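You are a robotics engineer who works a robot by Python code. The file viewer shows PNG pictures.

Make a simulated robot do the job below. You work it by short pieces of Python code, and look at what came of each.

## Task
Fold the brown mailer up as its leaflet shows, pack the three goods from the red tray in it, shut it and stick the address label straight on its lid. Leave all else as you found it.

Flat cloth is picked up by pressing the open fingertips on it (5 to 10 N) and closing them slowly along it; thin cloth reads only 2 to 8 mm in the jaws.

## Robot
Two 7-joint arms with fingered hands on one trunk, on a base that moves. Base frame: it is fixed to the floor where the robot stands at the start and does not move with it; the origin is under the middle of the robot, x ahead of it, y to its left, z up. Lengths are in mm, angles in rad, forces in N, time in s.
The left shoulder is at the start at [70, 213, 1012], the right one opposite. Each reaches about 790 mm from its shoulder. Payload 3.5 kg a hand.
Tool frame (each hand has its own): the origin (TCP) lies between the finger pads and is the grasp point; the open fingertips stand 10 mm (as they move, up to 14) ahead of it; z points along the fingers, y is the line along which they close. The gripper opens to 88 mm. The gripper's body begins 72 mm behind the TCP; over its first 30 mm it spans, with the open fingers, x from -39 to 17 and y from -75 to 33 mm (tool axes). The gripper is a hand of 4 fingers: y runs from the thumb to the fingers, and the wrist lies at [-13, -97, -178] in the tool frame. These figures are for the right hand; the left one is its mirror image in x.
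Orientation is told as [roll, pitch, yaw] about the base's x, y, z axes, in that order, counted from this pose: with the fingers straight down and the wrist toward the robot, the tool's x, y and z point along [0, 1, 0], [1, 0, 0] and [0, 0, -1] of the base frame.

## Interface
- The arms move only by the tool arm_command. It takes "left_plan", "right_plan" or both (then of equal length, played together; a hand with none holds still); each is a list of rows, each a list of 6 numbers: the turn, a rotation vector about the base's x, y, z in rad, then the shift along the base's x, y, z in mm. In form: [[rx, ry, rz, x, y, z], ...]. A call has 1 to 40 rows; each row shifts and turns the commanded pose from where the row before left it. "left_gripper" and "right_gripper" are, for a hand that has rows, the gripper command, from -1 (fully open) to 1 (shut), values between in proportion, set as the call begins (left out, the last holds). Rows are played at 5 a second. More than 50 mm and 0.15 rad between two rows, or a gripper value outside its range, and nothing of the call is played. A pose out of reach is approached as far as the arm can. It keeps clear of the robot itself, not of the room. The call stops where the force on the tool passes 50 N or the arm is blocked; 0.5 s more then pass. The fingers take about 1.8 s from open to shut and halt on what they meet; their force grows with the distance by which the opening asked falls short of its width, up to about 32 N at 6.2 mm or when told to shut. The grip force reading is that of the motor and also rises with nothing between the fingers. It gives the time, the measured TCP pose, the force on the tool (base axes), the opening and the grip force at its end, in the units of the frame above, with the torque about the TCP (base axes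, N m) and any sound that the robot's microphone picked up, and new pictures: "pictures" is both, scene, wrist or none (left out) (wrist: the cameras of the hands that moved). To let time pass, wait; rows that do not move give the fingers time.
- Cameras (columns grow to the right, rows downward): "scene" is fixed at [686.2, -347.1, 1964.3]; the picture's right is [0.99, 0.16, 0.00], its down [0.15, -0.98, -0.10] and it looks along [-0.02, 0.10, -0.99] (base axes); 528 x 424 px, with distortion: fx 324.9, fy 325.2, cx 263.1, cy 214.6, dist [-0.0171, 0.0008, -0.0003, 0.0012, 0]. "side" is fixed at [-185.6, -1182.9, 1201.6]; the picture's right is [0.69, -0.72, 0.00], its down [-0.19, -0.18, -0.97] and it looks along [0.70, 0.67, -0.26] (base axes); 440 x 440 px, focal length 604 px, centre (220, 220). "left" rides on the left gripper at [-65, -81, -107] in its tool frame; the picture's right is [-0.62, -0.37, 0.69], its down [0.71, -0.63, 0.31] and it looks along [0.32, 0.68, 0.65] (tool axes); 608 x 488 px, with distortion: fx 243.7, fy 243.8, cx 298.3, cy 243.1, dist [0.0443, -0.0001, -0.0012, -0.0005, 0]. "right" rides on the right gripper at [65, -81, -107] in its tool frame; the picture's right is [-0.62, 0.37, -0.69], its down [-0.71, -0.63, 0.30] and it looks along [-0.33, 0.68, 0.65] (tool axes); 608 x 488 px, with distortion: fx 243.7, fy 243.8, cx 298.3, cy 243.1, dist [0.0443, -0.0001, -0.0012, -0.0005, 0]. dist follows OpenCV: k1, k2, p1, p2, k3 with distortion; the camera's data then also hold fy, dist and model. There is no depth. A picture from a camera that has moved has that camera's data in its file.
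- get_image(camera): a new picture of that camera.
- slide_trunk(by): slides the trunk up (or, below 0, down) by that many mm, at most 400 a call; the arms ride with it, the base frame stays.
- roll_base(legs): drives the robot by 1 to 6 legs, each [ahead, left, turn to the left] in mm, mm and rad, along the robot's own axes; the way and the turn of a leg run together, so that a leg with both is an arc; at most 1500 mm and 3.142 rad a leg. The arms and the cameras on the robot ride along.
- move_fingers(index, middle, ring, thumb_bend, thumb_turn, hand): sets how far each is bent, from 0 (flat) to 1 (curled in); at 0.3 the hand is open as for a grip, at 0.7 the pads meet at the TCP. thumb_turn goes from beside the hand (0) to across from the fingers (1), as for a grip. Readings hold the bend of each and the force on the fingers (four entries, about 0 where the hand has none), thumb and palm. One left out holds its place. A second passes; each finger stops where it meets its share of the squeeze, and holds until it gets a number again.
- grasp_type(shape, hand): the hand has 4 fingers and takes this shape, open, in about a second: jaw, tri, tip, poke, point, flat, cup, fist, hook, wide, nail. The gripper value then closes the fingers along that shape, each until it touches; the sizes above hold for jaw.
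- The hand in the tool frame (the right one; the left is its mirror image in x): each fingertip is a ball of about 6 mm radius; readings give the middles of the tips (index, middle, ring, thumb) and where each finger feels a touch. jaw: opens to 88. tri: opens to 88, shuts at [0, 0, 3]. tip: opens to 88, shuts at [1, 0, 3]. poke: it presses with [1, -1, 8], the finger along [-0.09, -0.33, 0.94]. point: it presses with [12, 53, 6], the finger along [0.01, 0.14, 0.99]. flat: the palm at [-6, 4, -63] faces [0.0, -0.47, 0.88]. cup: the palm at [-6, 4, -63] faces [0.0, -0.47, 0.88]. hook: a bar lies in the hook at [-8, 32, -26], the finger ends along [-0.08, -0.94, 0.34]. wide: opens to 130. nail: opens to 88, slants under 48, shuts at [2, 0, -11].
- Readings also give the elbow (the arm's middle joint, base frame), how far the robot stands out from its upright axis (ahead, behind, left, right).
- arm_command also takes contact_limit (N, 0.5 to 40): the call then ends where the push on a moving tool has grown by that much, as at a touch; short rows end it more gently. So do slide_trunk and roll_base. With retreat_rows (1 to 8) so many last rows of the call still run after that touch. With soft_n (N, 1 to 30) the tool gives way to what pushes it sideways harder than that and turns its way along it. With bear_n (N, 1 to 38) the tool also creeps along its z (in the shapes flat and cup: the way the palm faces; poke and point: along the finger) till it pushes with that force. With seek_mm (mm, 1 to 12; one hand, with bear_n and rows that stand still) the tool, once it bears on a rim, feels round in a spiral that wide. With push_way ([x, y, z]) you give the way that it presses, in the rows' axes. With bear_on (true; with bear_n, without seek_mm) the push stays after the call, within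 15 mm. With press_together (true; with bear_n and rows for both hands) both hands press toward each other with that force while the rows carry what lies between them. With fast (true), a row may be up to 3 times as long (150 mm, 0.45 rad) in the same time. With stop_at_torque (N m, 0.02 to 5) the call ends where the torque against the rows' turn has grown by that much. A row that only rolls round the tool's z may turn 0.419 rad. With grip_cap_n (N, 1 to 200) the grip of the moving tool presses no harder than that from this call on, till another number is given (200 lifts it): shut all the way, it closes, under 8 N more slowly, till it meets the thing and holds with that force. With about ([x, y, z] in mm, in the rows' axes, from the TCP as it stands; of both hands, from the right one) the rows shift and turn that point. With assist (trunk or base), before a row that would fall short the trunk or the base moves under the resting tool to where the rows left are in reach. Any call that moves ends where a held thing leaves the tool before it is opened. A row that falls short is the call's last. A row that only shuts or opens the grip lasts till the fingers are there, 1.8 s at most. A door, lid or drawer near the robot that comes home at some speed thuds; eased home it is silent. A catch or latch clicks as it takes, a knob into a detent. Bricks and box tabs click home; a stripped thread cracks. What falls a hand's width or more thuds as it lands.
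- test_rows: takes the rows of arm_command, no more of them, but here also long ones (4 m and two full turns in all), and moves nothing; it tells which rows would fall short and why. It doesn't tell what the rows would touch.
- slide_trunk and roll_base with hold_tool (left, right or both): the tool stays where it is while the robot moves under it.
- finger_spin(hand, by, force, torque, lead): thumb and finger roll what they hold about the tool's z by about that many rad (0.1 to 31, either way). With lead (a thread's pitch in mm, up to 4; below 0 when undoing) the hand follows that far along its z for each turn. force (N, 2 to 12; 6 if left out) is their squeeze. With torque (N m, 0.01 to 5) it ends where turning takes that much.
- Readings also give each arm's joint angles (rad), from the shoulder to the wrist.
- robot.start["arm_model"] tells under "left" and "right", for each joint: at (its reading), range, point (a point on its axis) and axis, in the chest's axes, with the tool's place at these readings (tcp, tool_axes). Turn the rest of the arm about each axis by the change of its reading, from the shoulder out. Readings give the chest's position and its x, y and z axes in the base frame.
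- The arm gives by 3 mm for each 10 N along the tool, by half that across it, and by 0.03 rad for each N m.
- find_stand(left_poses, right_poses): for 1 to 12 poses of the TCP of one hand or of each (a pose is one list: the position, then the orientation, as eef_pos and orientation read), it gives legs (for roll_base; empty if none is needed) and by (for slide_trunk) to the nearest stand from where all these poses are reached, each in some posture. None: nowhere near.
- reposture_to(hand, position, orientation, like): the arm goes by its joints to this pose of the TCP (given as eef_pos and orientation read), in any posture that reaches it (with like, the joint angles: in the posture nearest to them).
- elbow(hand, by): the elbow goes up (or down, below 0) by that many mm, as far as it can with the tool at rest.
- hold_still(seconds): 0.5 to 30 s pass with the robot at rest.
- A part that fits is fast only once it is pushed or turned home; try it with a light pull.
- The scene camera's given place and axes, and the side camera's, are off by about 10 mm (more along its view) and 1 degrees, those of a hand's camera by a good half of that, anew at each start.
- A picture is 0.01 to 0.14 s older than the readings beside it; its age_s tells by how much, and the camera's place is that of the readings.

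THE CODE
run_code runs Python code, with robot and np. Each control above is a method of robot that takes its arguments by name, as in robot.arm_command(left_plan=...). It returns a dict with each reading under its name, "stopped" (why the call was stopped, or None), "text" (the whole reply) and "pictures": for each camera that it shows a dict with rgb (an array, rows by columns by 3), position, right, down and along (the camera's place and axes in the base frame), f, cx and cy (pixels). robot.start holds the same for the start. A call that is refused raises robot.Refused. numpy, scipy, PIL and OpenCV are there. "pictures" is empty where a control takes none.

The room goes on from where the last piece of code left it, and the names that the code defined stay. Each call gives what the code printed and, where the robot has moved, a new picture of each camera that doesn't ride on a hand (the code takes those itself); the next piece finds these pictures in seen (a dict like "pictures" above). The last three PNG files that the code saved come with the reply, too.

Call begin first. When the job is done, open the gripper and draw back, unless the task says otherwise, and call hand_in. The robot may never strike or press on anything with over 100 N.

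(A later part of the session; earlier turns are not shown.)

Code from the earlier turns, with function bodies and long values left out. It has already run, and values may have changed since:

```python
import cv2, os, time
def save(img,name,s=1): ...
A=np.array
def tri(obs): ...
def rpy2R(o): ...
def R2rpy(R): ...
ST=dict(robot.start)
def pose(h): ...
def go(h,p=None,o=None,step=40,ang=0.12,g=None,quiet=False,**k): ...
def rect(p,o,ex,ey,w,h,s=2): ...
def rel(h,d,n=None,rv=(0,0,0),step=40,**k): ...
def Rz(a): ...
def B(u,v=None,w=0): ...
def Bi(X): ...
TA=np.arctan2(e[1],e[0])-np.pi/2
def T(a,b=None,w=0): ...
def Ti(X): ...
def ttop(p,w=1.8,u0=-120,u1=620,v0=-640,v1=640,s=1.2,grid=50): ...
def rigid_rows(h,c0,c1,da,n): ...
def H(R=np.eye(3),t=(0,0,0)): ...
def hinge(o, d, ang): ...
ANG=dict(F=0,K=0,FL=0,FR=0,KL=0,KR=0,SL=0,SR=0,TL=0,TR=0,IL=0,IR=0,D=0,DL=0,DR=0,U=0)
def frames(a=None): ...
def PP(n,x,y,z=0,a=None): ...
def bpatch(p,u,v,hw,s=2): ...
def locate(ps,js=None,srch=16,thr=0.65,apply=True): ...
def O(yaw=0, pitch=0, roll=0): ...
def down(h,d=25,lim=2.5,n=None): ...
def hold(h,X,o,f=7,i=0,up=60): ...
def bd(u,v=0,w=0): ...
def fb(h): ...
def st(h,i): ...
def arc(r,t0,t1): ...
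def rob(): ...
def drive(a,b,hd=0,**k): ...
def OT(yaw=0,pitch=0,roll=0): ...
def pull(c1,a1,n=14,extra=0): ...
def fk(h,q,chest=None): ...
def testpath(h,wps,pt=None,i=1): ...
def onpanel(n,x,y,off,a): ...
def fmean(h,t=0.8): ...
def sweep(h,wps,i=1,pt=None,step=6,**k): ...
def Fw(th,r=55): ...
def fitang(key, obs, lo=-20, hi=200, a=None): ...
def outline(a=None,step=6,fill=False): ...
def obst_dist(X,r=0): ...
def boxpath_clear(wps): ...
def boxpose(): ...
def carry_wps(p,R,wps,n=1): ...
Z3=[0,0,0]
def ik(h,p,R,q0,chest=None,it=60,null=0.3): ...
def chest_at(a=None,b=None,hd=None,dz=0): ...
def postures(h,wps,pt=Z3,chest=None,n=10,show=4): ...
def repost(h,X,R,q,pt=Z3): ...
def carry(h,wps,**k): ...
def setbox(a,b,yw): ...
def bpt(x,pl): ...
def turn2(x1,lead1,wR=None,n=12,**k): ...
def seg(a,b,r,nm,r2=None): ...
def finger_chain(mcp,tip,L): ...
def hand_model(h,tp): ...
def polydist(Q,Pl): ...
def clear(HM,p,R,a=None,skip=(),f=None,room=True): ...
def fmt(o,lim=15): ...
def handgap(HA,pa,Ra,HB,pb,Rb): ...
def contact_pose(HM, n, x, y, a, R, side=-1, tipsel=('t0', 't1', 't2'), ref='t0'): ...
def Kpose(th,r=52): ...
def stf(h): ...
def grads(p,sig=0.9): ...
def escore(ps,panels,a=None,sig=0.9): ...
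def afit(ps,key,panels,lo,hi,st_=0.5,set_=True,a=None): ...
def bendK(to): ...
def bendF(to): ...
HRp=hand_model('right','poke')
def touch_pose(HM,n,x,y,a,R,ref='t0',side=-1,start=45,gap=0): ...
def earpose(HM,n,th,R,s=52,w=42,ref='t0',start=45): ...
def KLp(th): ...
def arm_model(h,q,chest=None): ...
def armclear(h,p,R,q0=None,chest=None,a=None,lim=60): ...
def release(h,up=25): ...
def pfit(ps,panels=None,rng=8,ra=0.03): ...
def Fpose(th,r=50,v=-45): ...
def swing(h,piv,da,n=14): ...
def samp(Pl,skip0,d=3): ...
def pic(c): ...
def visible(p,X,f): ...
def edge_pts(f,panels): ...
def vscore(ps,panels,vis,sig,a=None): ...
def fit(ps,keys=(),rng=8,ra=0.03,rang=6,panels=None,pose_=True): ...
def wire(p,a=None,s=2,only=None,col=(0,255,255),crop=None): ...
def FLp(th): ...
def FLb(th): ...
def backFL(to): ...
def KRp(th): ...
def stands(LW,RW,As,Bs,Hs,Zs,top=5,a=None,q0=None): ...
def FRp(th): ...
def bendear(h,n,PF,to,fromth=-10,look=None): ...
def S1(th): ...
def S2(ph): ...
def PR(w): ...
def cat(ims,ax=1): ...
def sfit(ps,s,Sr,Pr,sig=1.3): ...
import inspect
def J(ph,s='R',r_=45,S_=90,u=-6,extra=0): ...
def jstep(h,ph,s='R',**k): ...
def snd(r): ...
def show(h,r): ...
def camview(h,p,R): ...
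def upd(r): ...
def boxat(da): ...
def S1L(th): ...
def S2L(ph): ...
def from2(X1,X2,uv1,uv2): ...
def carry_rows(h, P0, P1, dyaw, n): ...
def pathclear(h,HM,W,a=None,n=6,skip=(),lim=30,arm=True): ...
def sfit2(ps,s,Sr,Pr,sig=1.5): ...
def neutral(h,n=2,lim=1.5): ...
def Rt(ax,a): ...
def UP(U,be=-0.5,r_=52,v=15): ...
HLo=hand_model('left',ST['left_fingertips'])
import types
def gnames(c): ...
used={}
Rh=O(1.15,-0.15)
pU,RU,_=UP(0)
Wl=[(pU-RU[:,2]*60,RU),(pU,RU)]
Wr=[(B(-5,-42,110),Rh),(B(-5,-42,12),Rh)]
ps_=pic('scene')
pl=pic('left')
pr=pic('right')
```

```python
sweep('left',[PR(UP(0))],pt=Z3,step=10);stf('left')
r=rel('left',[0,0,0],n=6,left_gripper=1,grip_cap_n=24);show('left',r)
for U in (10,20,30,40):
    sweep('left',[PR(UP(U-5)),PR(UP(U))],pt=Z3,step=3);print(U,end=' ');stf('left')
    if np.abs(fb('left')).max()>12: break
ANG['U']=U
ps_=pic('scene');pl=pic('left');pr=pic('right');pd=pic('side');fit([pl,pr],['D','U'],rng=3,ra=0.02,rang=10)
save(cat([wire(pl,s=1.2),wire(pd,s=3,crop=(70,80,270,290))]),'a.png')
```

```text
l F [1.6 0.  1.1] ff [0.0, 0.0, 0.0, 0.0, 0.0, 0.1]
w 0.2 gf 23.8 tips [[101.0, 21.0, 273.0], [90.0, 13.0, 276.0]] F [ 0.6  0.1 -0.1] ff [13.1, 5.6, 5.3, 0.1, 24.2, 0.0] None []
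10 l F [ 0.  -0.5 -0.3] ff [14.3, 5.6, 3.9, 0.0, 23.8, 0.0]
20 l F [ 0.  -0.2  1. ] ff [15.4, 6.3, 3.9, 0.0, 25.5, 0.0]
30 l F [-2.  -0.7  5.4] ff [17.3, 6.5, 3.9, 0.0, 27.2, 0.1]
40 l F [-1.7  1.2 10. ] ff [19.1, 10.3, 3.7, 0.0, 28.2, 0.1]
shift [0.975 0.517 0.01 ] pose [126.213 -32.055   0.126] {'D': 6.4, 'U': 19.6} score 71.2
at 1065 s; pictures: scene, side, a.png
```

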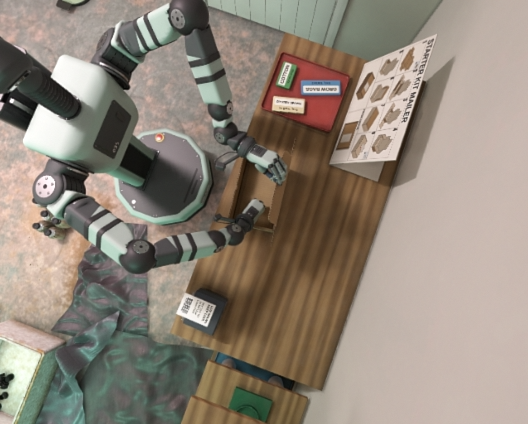

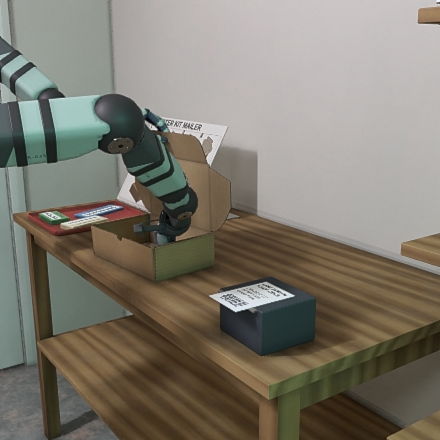

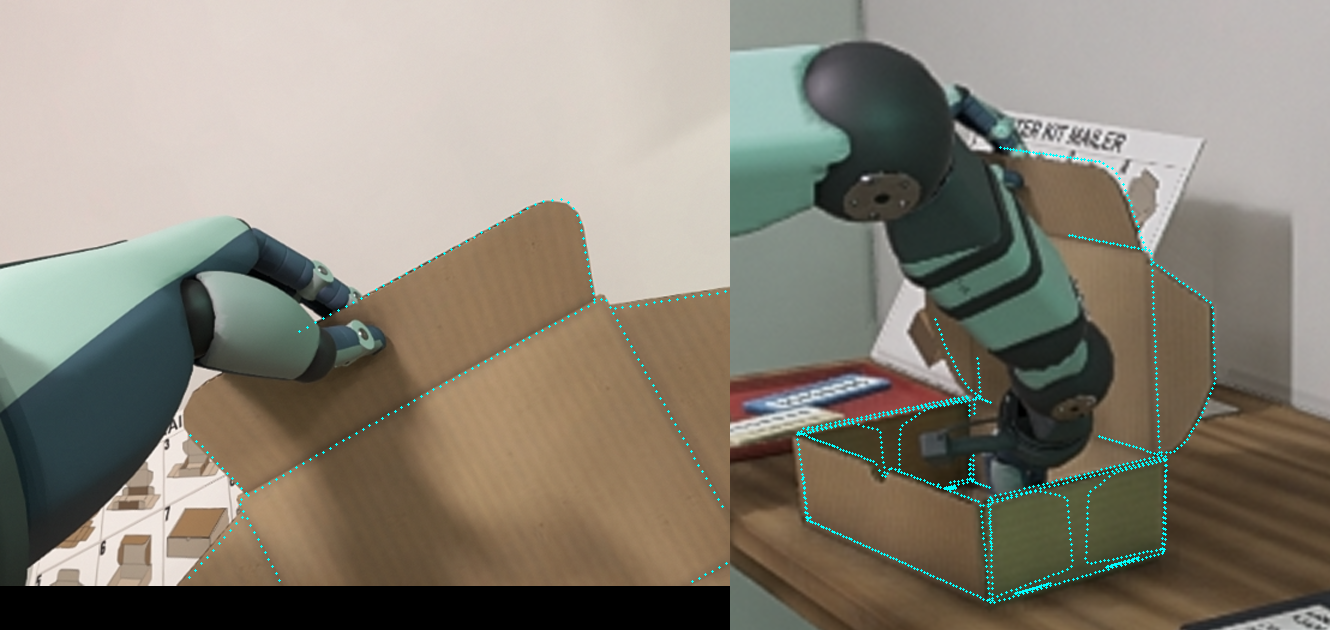

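```python
ANG['D']=0
for U in (50,60,70,80):
    sweep('left',[PR(UP(U-5)),PR(UP(U))],pt=Z3,step=3);print(U,end=' ');stf('left')
    if np.abs(fb('left')).max()>16: break
ANG['U']=U-8
ps_=pic('scene');pl=pic('left');pr=pic('right');pd=pic('side');fit([pl,pr],['D','U'],rng=2,ra=0.01,rang=10)
save(cat([wire(pl,s=1.2),wire(pd,s=3,crop=(70,80,270,290))]),'a.png')
```

```text
50 l F [-1.8  0.2 11.9] ff [15.7, 10.3, 4.5, 0.0, 23.9, 0.0]
60 l F [-1.1 -0.6  6. ] ff [14.3, 8.9, 4.3, 0.0, 22.1, 0.0]
70 l F [-1.3 -3.8  7.4] ff [13.7, 9.4, 4.9, 0.0, 21.7, 0.0]
80 l F [-1.2 -4.1  6.8] ff [13.5, 9.8, 4.9, 0.1, 21.6, 0.0]
shift [1.    1.835 0.001] pose [126.975 -30.109   0.128] {'D': 2.5, 'U': 82.0} score 81.6
at 1071 s; pictures: scene, side, a.png
```

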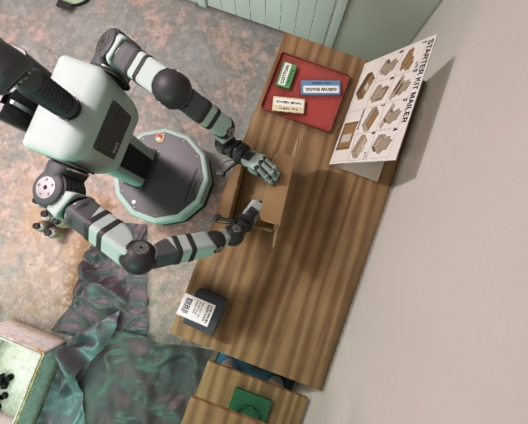

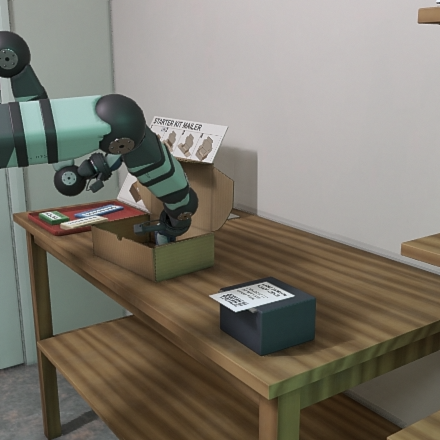

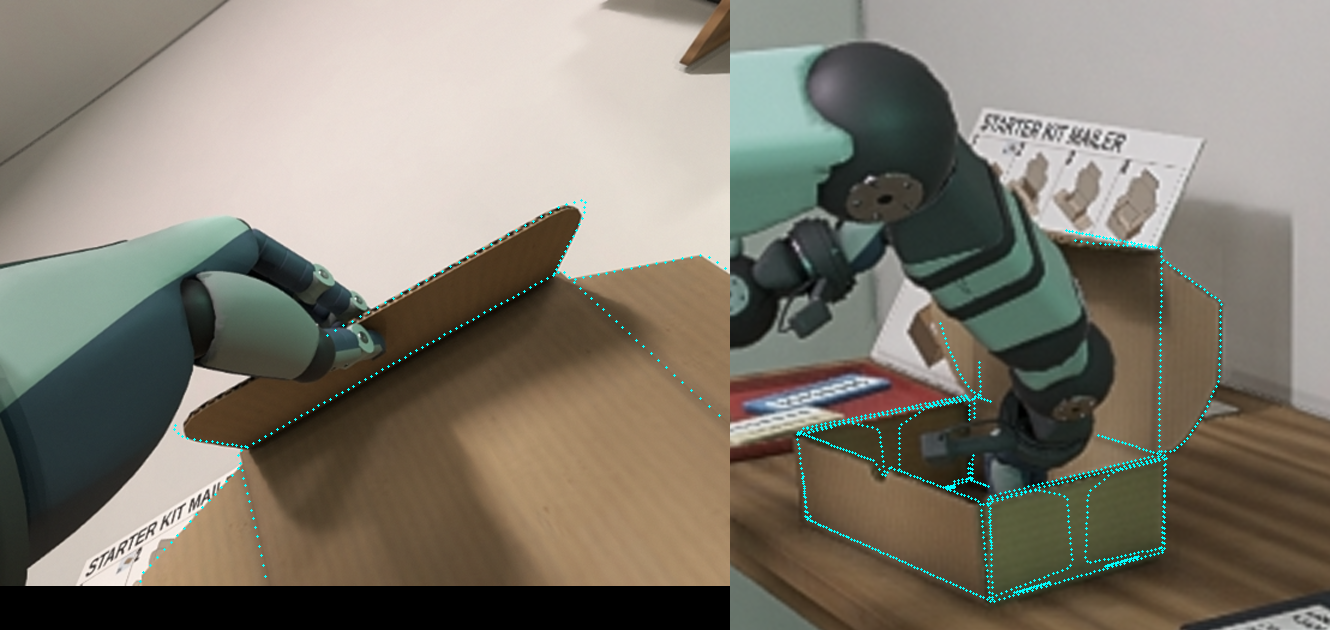

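```python
ANG['D']=0;setbox(126,-32,0.12)
for U in (90,100,108):
    sweep('left',[PR(UP(U-5)),PR(UP(U))],pt=Z3,step=3);print(U,end=' ');stf('left')
    if np.abs(fb('left')).max()>16: break
ANG['U']=U
pl=pic('left');pr=pic('right');fit([pl,pr],['D','U'],pose_=False,rang=8);w1=wire(pl,s=1.2);Umax=ANG['U'];ANG['D']=0
for U in (95,82,70):
    sweep('left',[PR(UP(U))],pt=Z3,step=4);fmean('left',0.5);print(U,end=' ');stf('left')
r=rel('left',[0,0,0],n=5,left_gripper=0.35);show('left',r)
p,R=pose('left');go('left',p-R[:,2]*60,R,step=12,quiet=True);stf('left')
ANG['U']=68
ps_=pic('scene');pl=pic('left');pr=pic('right');fit([pl,pr,ps_],['D','U'],rng=3,ra=0.01,rang=8)
save(cat([w1,wire(pl,s=1.2)]),'a.png')
```

```text
90 l F [-0.9 -5.5  8.2] ff [11.7, 11.7, 5.9, 0.0, 21.7, 0.0]
100 l F [-0.6 -3.8 13.4] ff [11.9, 15.8, 8.9, 0.1, 23.0, 0.0]
108 l F [-0.5 -4.3 16.3] ff [14.5, 16.7, 8.9, 0.1, 24.4, 0.0]
shift [0. 0. 0.] pose [126.   -32.     0.12] {'D': 1.8, 'U': 108.6} score 64.8
95 l F [-0.3  0.2  9.1] ff [13.5, 13.0, 6.2, 0.0, 23.6, 0.0]
82 l F [1.  0.1 3.6] ff [14.4, 9.1, 3.2, 0.0, 22.9, 0.0]
70 l F [0.  2.3 0.6] ff [14.8, 7.5, 2.1, 0.0, 23.3, 0.1]
w 29.4 gf 0.0 tips [[57.0, 22.0, 259.0], [34.0, 14.0, 224.0]] F [-0.4  0.5 -0.9] ff [0.1, 0.1, 0.0, 0.1, 0.0, 0.0] None []
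l F [ 0.3 -0.6  0.2] ff [0.0, 0.1, 0.0, 0.0, 0.0, 0.0]
shift [1.838 2.288 0.003] pose [127.55  -29.509   0.123] {'D': 2.0, 'U': 71.4} score 144.4
at 1085 s; pictures: scene, side, a.png
```

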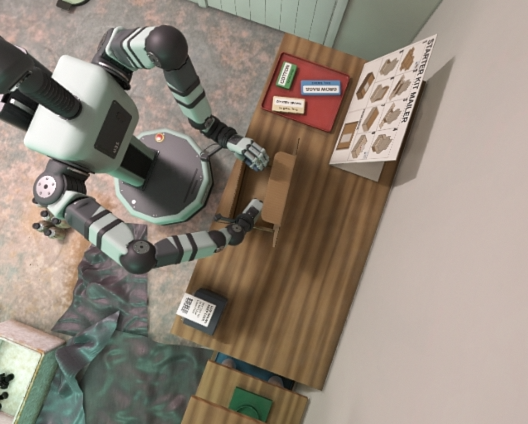

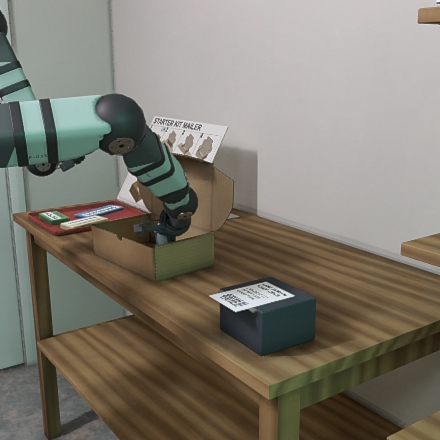

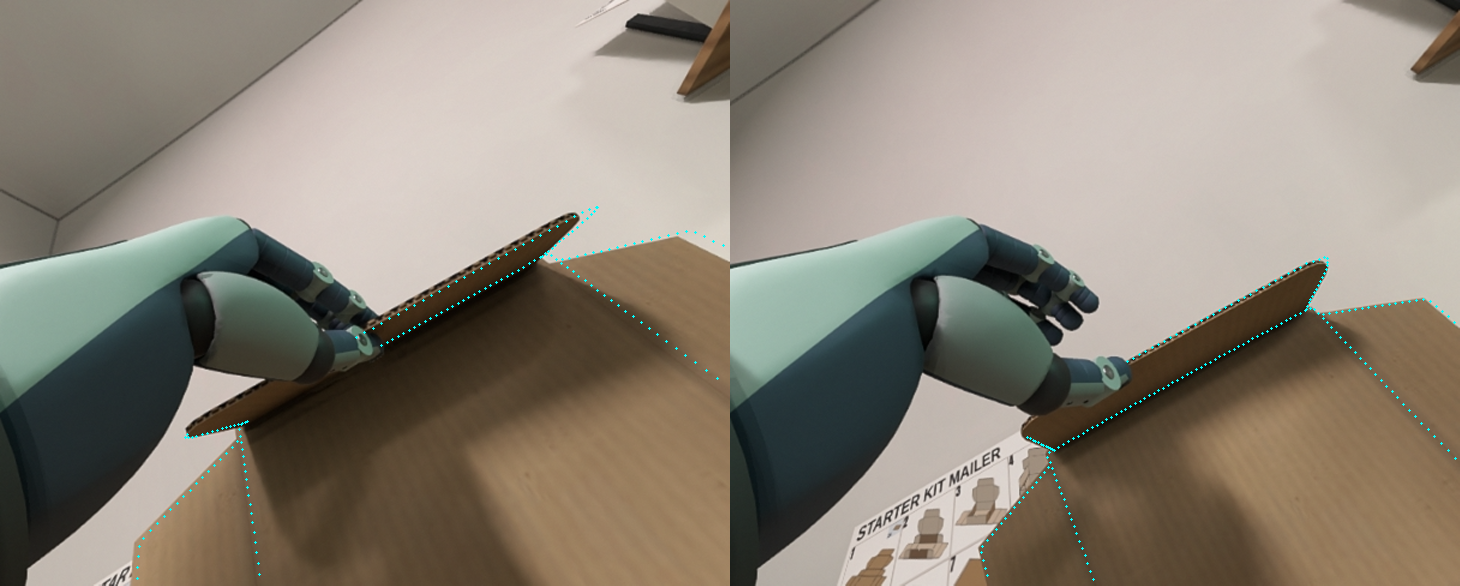

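```python
Wl=[(B(-40,110,240),O(-0.3,-0.7)@Rt([0,1,0],-0.3)),(T(70,260,190),OT(0.0,-0.1)),(T(90,330,150),OT(0.35,0.0))]
pathclear('left',HLo,Wl)
if testpath('left',Wl,pt=Z3):
    sweep('left',Wl,pt=Z3,step=25)
    release('right');rel('right',[0,0,80],n=4);go('right',B(-90,-150,170),O(0.9,-0.1),step=25,quiet=True)
    ps_=pic('scene');pl=pic('left');pr=pic('right');fit([pl,pr,ps_],['K','U'],rng=4,ra=0.02,rang=4)
    save(cv2.resize(pl['rgb'],None,fx=2,fy=2,interpolation=cv2.INTER_CUBIC),'a.png')
    save(ttop(ps_,w=20,u0=-20,u1=330,v0=250,v1=570,s=3,grid=50),'b.png')
print(ST['left_joint angles'])
```

```text
0 [-40. 110. 240.] U:24(t2) | err 181 m 0.0
1 [-22. 294. 190.]  | err 262 m 0.0
2 [  7. 361. 150.]  | err 84 m 0.0
left ([1, 2, 3], "left hand would fall short: row 1, 2, 3 (row 1: the arm would meet the robot's body; short by 59.0 mm and 0.367 rad; another posture of the arm reaches the last pose; with assist the robot looks for a place from which the rows are in reach)")
[2.377, -0.084, 0.363, 2.171, 0.332, 1.637, 0.34]
at 1085 s; pictures: scene, side
```

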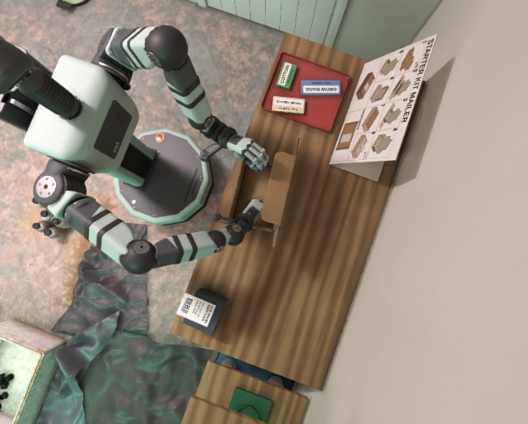

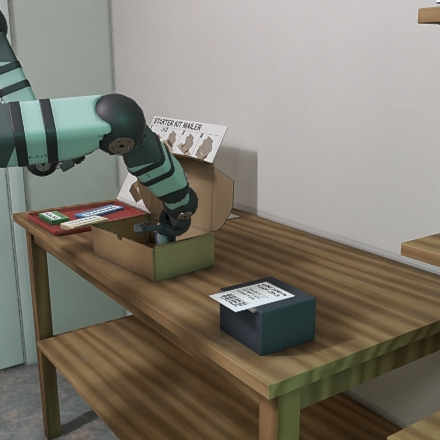

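```python
print(Bi(pose('left')[0]))
Wl=[(B(-5,130,290),O(0,-0.95)@Rt([0,1,0],-0.5)),(B(20,250,260),O(-0.3,-0.5)@Rt([0,1,0],-0.2)),(T(140,320,170),OT(0.0,0.0))]
pathclear('left',HLo,Wl)
if testpath('left',Wl,pt=Z3):
    sweep('left',Wl,pt=Z3,step=25)
    release('right');rel('right',[0,0,80],n=4);go('right',B(-90,-150,170),O(0.9,-0.1),step=25,quiet=True)
    ps_=pic('scene');pl=pic('left');pr=pic('right');fit([pl,pr,ps_],['K','U'],rng=4,ra=0.02,rang=4)
    save(cv2.resize(pl['rgb'],None,fx=2,fy=2,interpolation=cv2.INTER_CUBIC),'a.png')
    save(ttop(ps_,w=20,u0=-20,u1=330,v0=250,v1=570,s=3,grid=50),'b.png')
print(ST['left_joint angles'])
```

```text
[ -7.84   41.449 264.3  ]
0 [ -5. 130. 290.]  | err 42 m 0.0
1 [ 20. 250. 260.]  | err 147 m 0.0
2 [ 55. 345. 170.]  | err 73 m 0.0
left ([1, 2, 3], "left hand would fall short: row 1, 2, 3 (row 1: the arm would meet the robot's body; short by 23.0 mm and 0.052 rad; another posture of the arm reaches the last pose; with assist the robot looks for a place from which the rows are in reach)")
[2.377, -0.084, 0.363, 2.171, 0.332, 1.637, 0.34]
at 1085 s; pictures: scene, side
```

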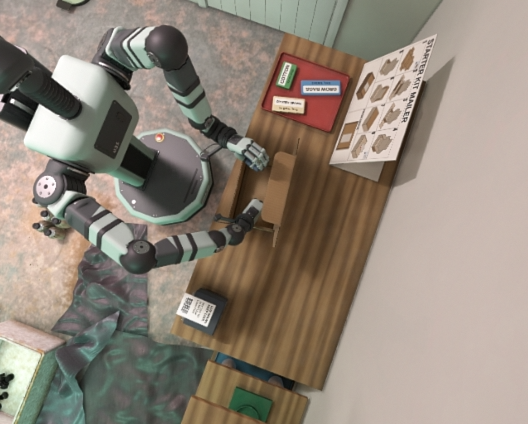

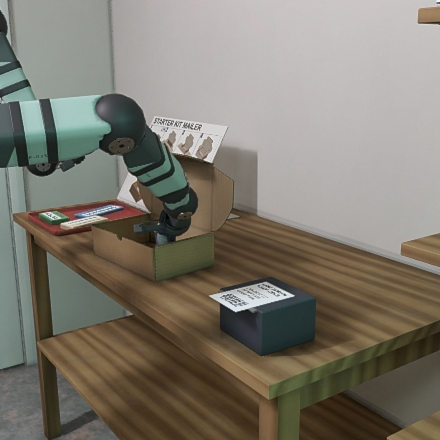

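```python
Wl=[(B(-10,42,300),O(0,-0.6)@Rt([0,1,0],-0.5)),(B(-5,50,320),O(-0.1,-0.15)@Rt([0,1,0],-0.45)),(B(10,250,270),O(-0.4,-0.05)@Rt([0,1,0],-0.1)),(T(140,320,170),OT(0.0,0.0))]
pathclear('left',HLo,Wl)
if testpath('left',Wl,pt=Z3):
    sweep('left',Wl,pt=Z3,step=25)
    release('right');rel('right',[0,0,80],n=4);go('right',B(-90,-150,170),O(0.9,-0.1),step=25,quiet=True)
    ps_=pic('scene');pl=pic('left');pr=pic('right');fit([pl,pr,ps_],['K','U'],rng=4,ra=0.02,rang=4)
    save(cv2.resize(pl['rgb'],None,fx=2,fy=2,interpolation=cv2.INTER_CUBIC),'a.png')
    save(ttop(ps_,w=20,u0=-20,u1=330,v0=250,v1=570,s=3,grid=50),'b.png')
print(ST['left_joint angles'])
```

```text
0 [-10.  42. 300.]  | err 0 m 0.3
1 [ -5.  50. 320.]  | err 0 m 0.37
2 [ 10. 250. 270.]  | err 0 m 0.45
3 [ 55. 345. 170.]  | err 0 m 0.48
left every row is in reach
shift [1.46  1.36  0.004] pose [128.832 -27.98    0.127] {'K': 86.8, 'U': 74.4} score 174.5
[2.498, 0.283, -0.269, 1.63, -0.188, -0.213, -0.309]
at 1098 s; pictures: scene, side, a.png, b.png
```

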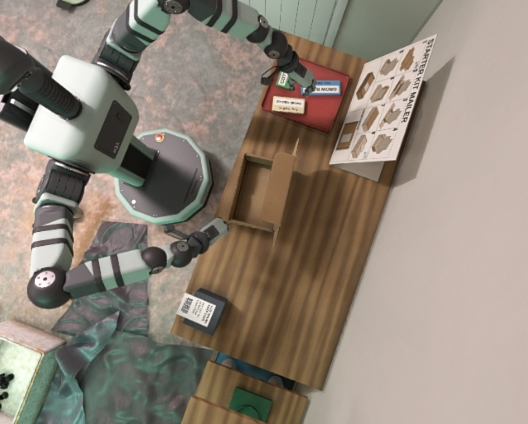

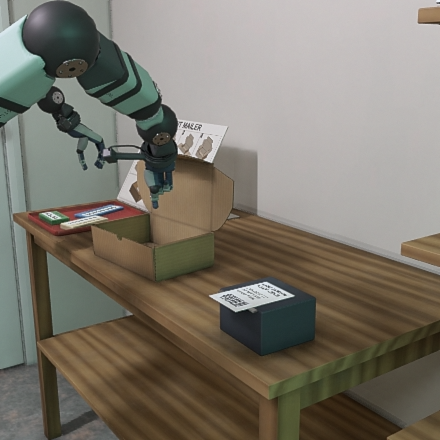

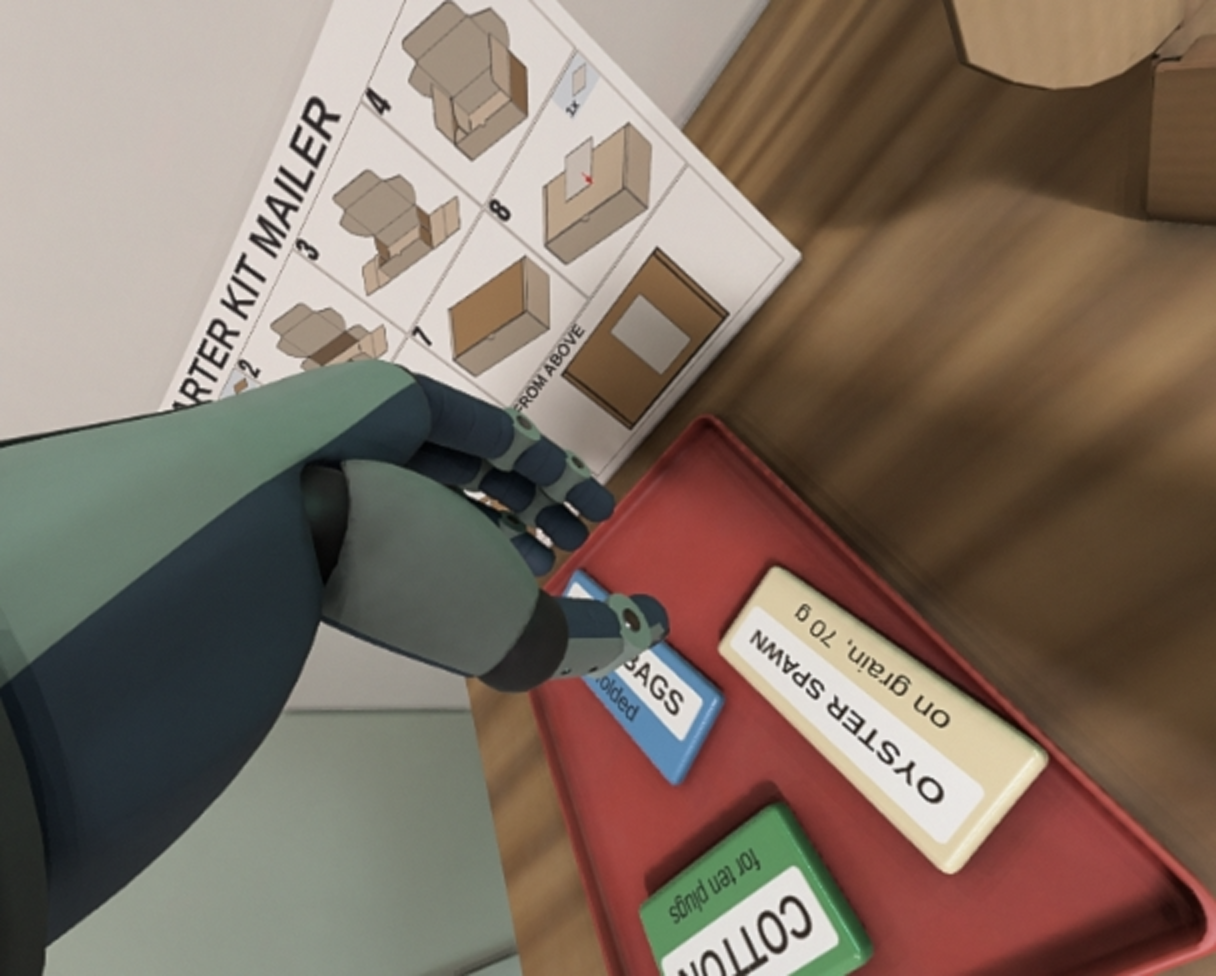

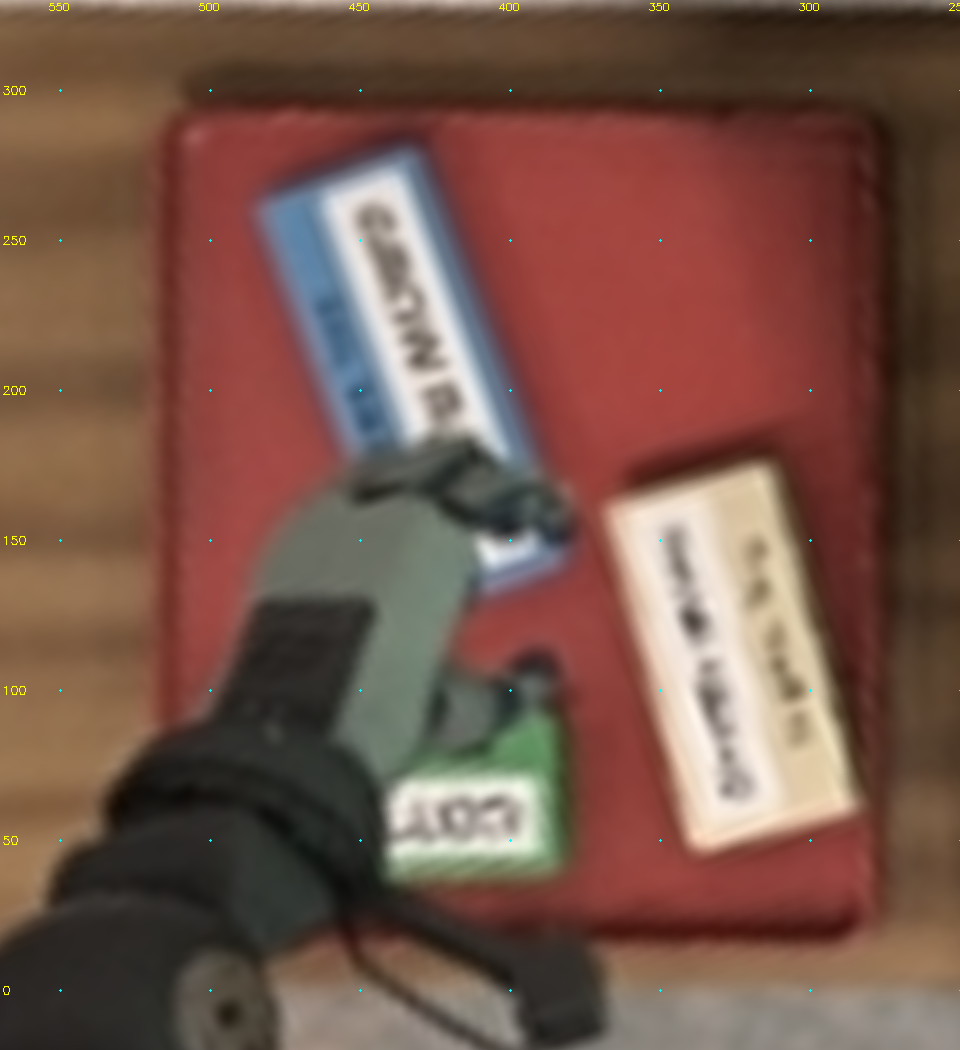

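```python
GV=[pl]
for X,R in ((T(110,420,150),OT(0.25,0.1)),(T(120,400,130),OT(-1.0,0.15))):
    if testpath('left',[(X,R)],pt=Z3):
        sweep('left',[(X,R)],pt=Z3,step=25);GV.append(pic('left'))
for k,p in enumerate(GV[1:]): save(cv2.resize(p['rgb'],None,fx=2,fy=2,interpolation=cv2.INTER_CUBIC),'ab'[k]+'.png')
```

```text
left every row is in reach
left every row is in reach
at 1105 s; pictures: scene, side, a.png, b.png
```

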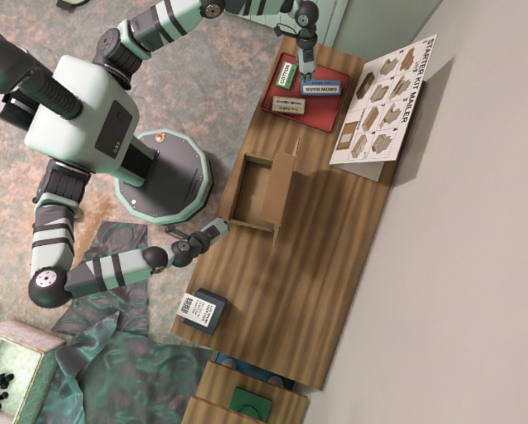

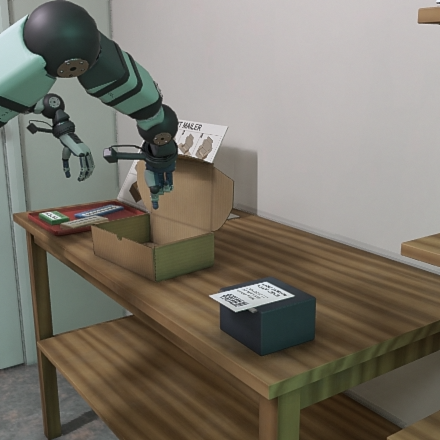

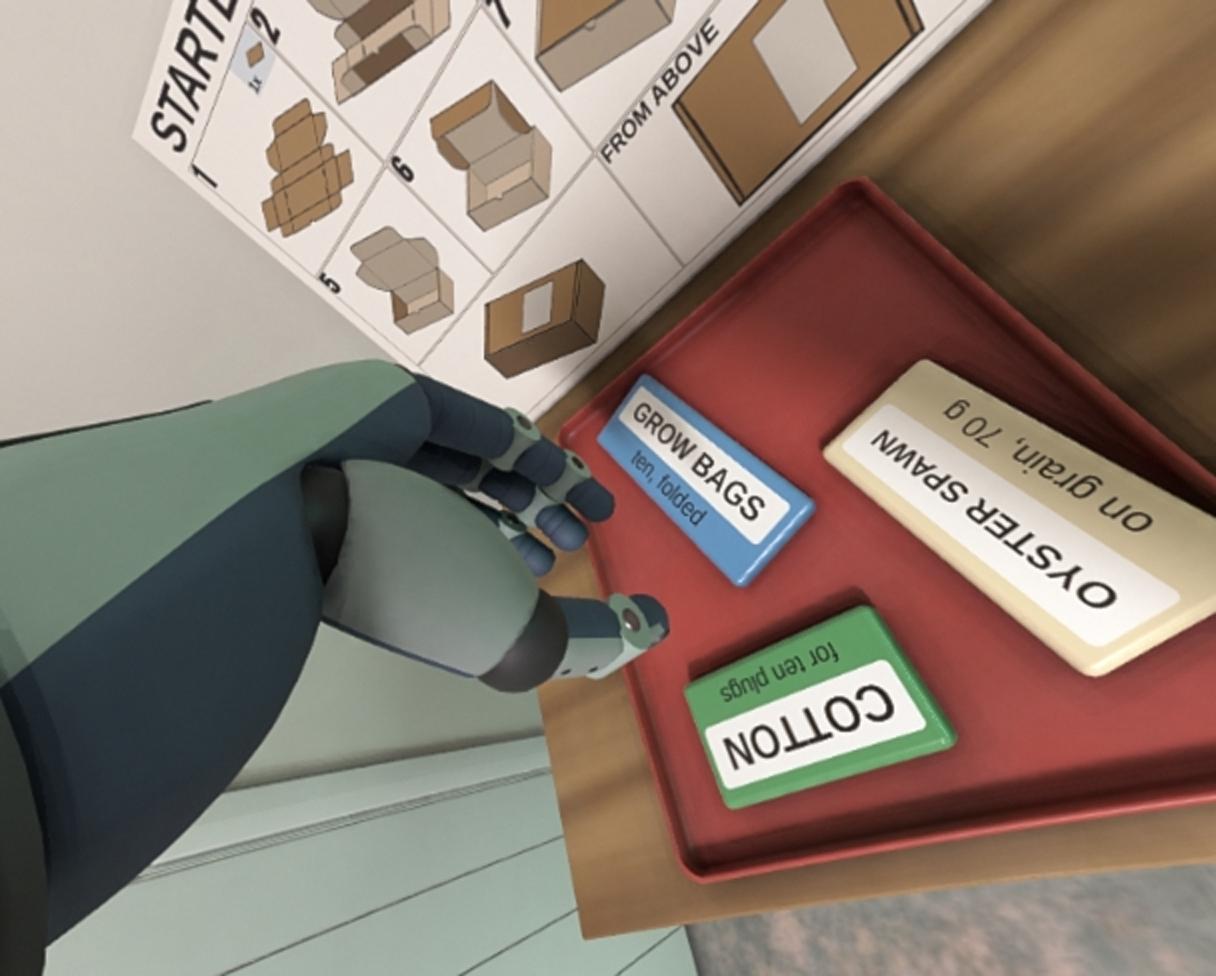

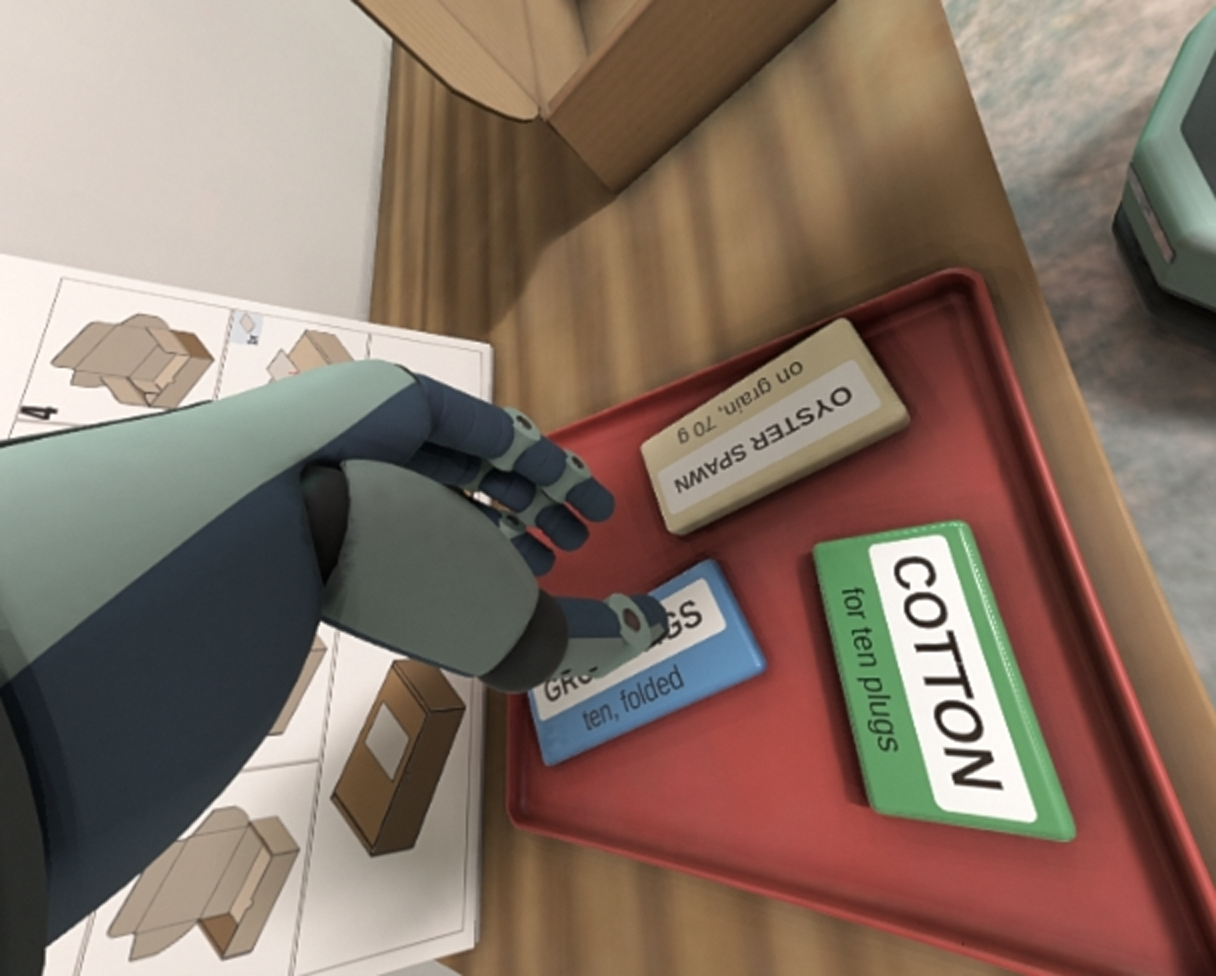

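```python
def t2(*obs):
    X,res=tri([(GV[k],(A(uv)+0.5)/2-0.5) for k,uv in obs]);print(Ti(X).round(1),np.abs(res).max());return Ti(X)
print('oyster');ho=np.mean([t2((0,a),(1,b),(2,c))[2] for a,b,c in [((757,607),(890,405),(658,470)),((728,648),(843,452),(672,514)),((945,845),(1095,645),(882,405)),((982,790),(1180,592),(852,360))]])
print('cotton');hc=np.mean([t2((1,b),(2,c))[2] for b,c in [((881,659),(868,545)),((927,722),(943,535)),((725,790),(1037,822)),((704,720),(940,815))]])
print('grow');hg=np.mean([t2((1,b),(2,c))[2] for b,c in [((789,508),(703,578)),((754,547),(726,628)),((612,423),(543,735))]])
print('rim');t2((0,(708,415)),(1,(860,178)));t2((0,(1214,940)),(2,(972,270)));t2((1,(560,430)),(2,(508,820)))
print(ho,hc,hg)
save(cat([ttop(GV[1],w=ho,u0=10,u1=200,v0=260,v1=400,s=4,grid=20),ttop(GV[2],w=ho,u0=10,u1=200,v0=260,v1=400,s=4,grid=20)]),'a.png')
save(cat([ttop(GV[1],w=hc,u0=0,u1=120,v0=360,v1=530,s=4,grid=20),ttop(GV[2],w=hc,u0=0,u1=120,v0=360,v1=530,s=4,grid=20)]),'b.png')
save(cat([ttop(GV[1],w=hg,u0=110,u1=310,v0=360,v1=530,s=4,grid=20),ttop(GV[2],w=hg,u0=110,u1=310,v0=360,v1=530,s=4,grid=20)]),'c.png')
```

```text
oyster
[164.4 334.7  18.6] 0.3
[157.4 361.1  19. ] 1.4
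[ 55.5 333.6  14.7] 1.1
[ 62.5 309.   16.4] 2.2
cotton
[ 71.5 392.   18.3] 0.6
[ 47.3 390.9  10.1] 0.6
[ 44.5 481.6  17. ] 0.1
[ 73.6 489.2  -0.8] 2.0
grow
[148.6 395.5  10.7] 0.1
[139.6 420.4  10.6] 0.1
[272.6 475.7   3.6] 0.2
rim
[286.6 282.7  13.5] 0.2
[ 15.9 289.8  15.3] 0.9
[305.3 524.4   0.9] 0.5
17.15431385232179 11.163299662181597 8.270034956862066
at 1105 s; pictures: a.png, b.png, c.png
```

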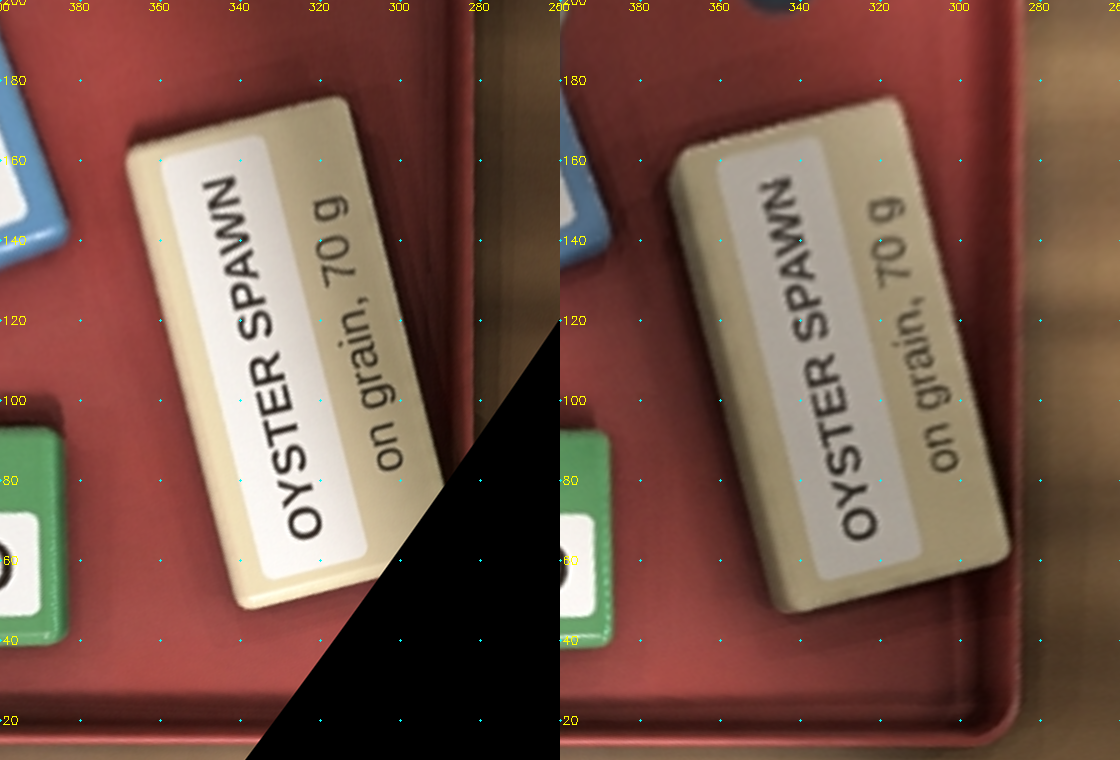

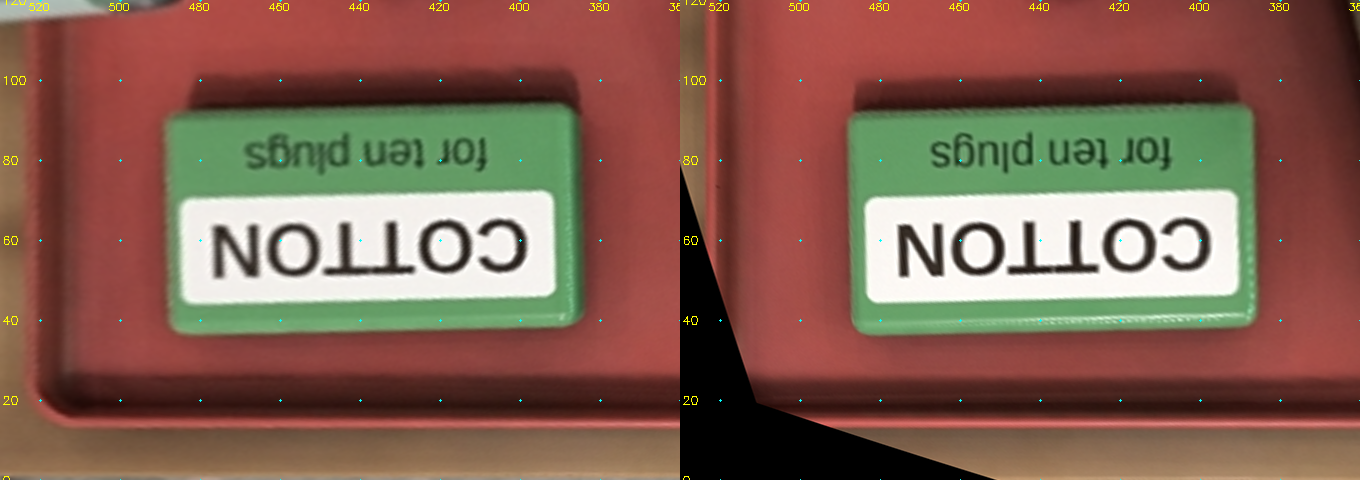

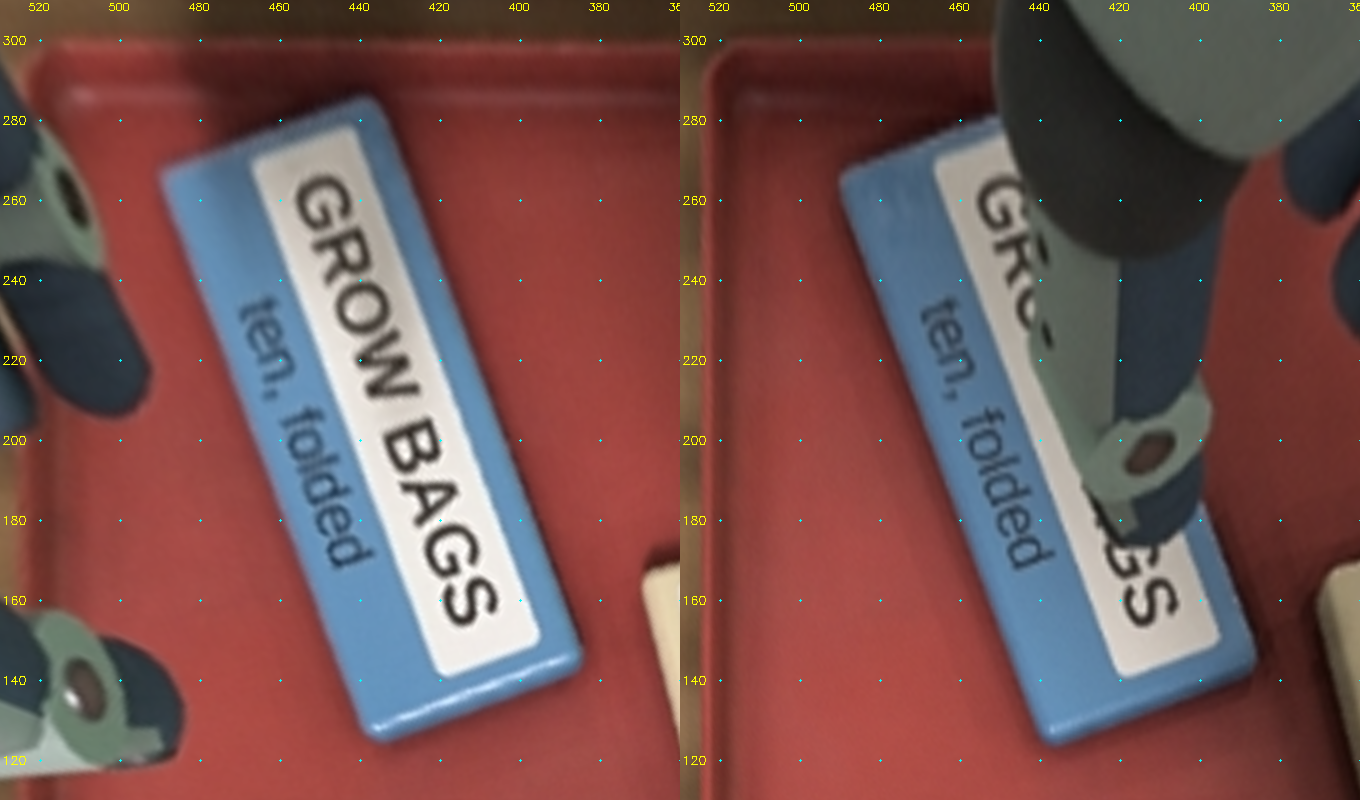

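```python
def planesweep(ps,c,ang,L,Wd,ws):
    ex=Rz(TA+ang)[:,0];ey=Rz(TA+ang)[:,1];out=[]
    for w in ws:
        ims=[cv2.cvtColor(rect(p,T(c[0],c[1],w)-ex*L/2-ey*Wd/2,ex,ey,L,Wd,3),cv2.COLOR_RGB2GRAY).astype(np.float32) for p in ps]
        ims=[cv2.GaussianBlur(i,(0,0),2)-cv2.GaussianBlur(i,(0,0),12) for i in ims];ims=[(i-i.mean())/i.std() for i in ims]
        out.append(np.mean([(ims[i]*ims[j]).mean() for i in range(len(ims)) for j in range(i)]))
    k=int(np.argmax(out));return ws[k],round(float(out[k]),2)
ws=np.arange(2,30,0.5)
for n,c,an,L,Wd,prs in (('oyster',(112,329),0.245,95,42,[(0,1),(0,2),(1,2)]),('cotton',(65,437),1.59,88,44,[(1,2)]),('grow',(205,450),0.365,70,16,[(1,2)]),('grow end',(158,418),0.365,26,40,[(0,1),(0,2),(1,2)])):
    print(n,[planesweep([GV[i],GV[j]],c,an,L,Wd,ws) for i,j in prs])
for k,(u0,v0) in enumerate([(0,0)]): pass
save(cv2.resize(GV[2]['rgb'][140:440,240:560],None,fx=4,fy=4,interpolation=cv2.INTER_CUBIC),'a.png')
```

```text
oyster [(np.float64(19.0), 0.91), (np.float64(16.0), 0.85), (np.float64(13.5), 0.98)]
cotton [(np.float64(14.0), 0.99)]
grow [(np.float64(8.5), 0.98)]
grow end [(np.float64(12.0), 0.97), (np.float64(10.0), 0.89), (np.float64(8.0), 0.98)]
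at 1105 s; pictures: a.png
```

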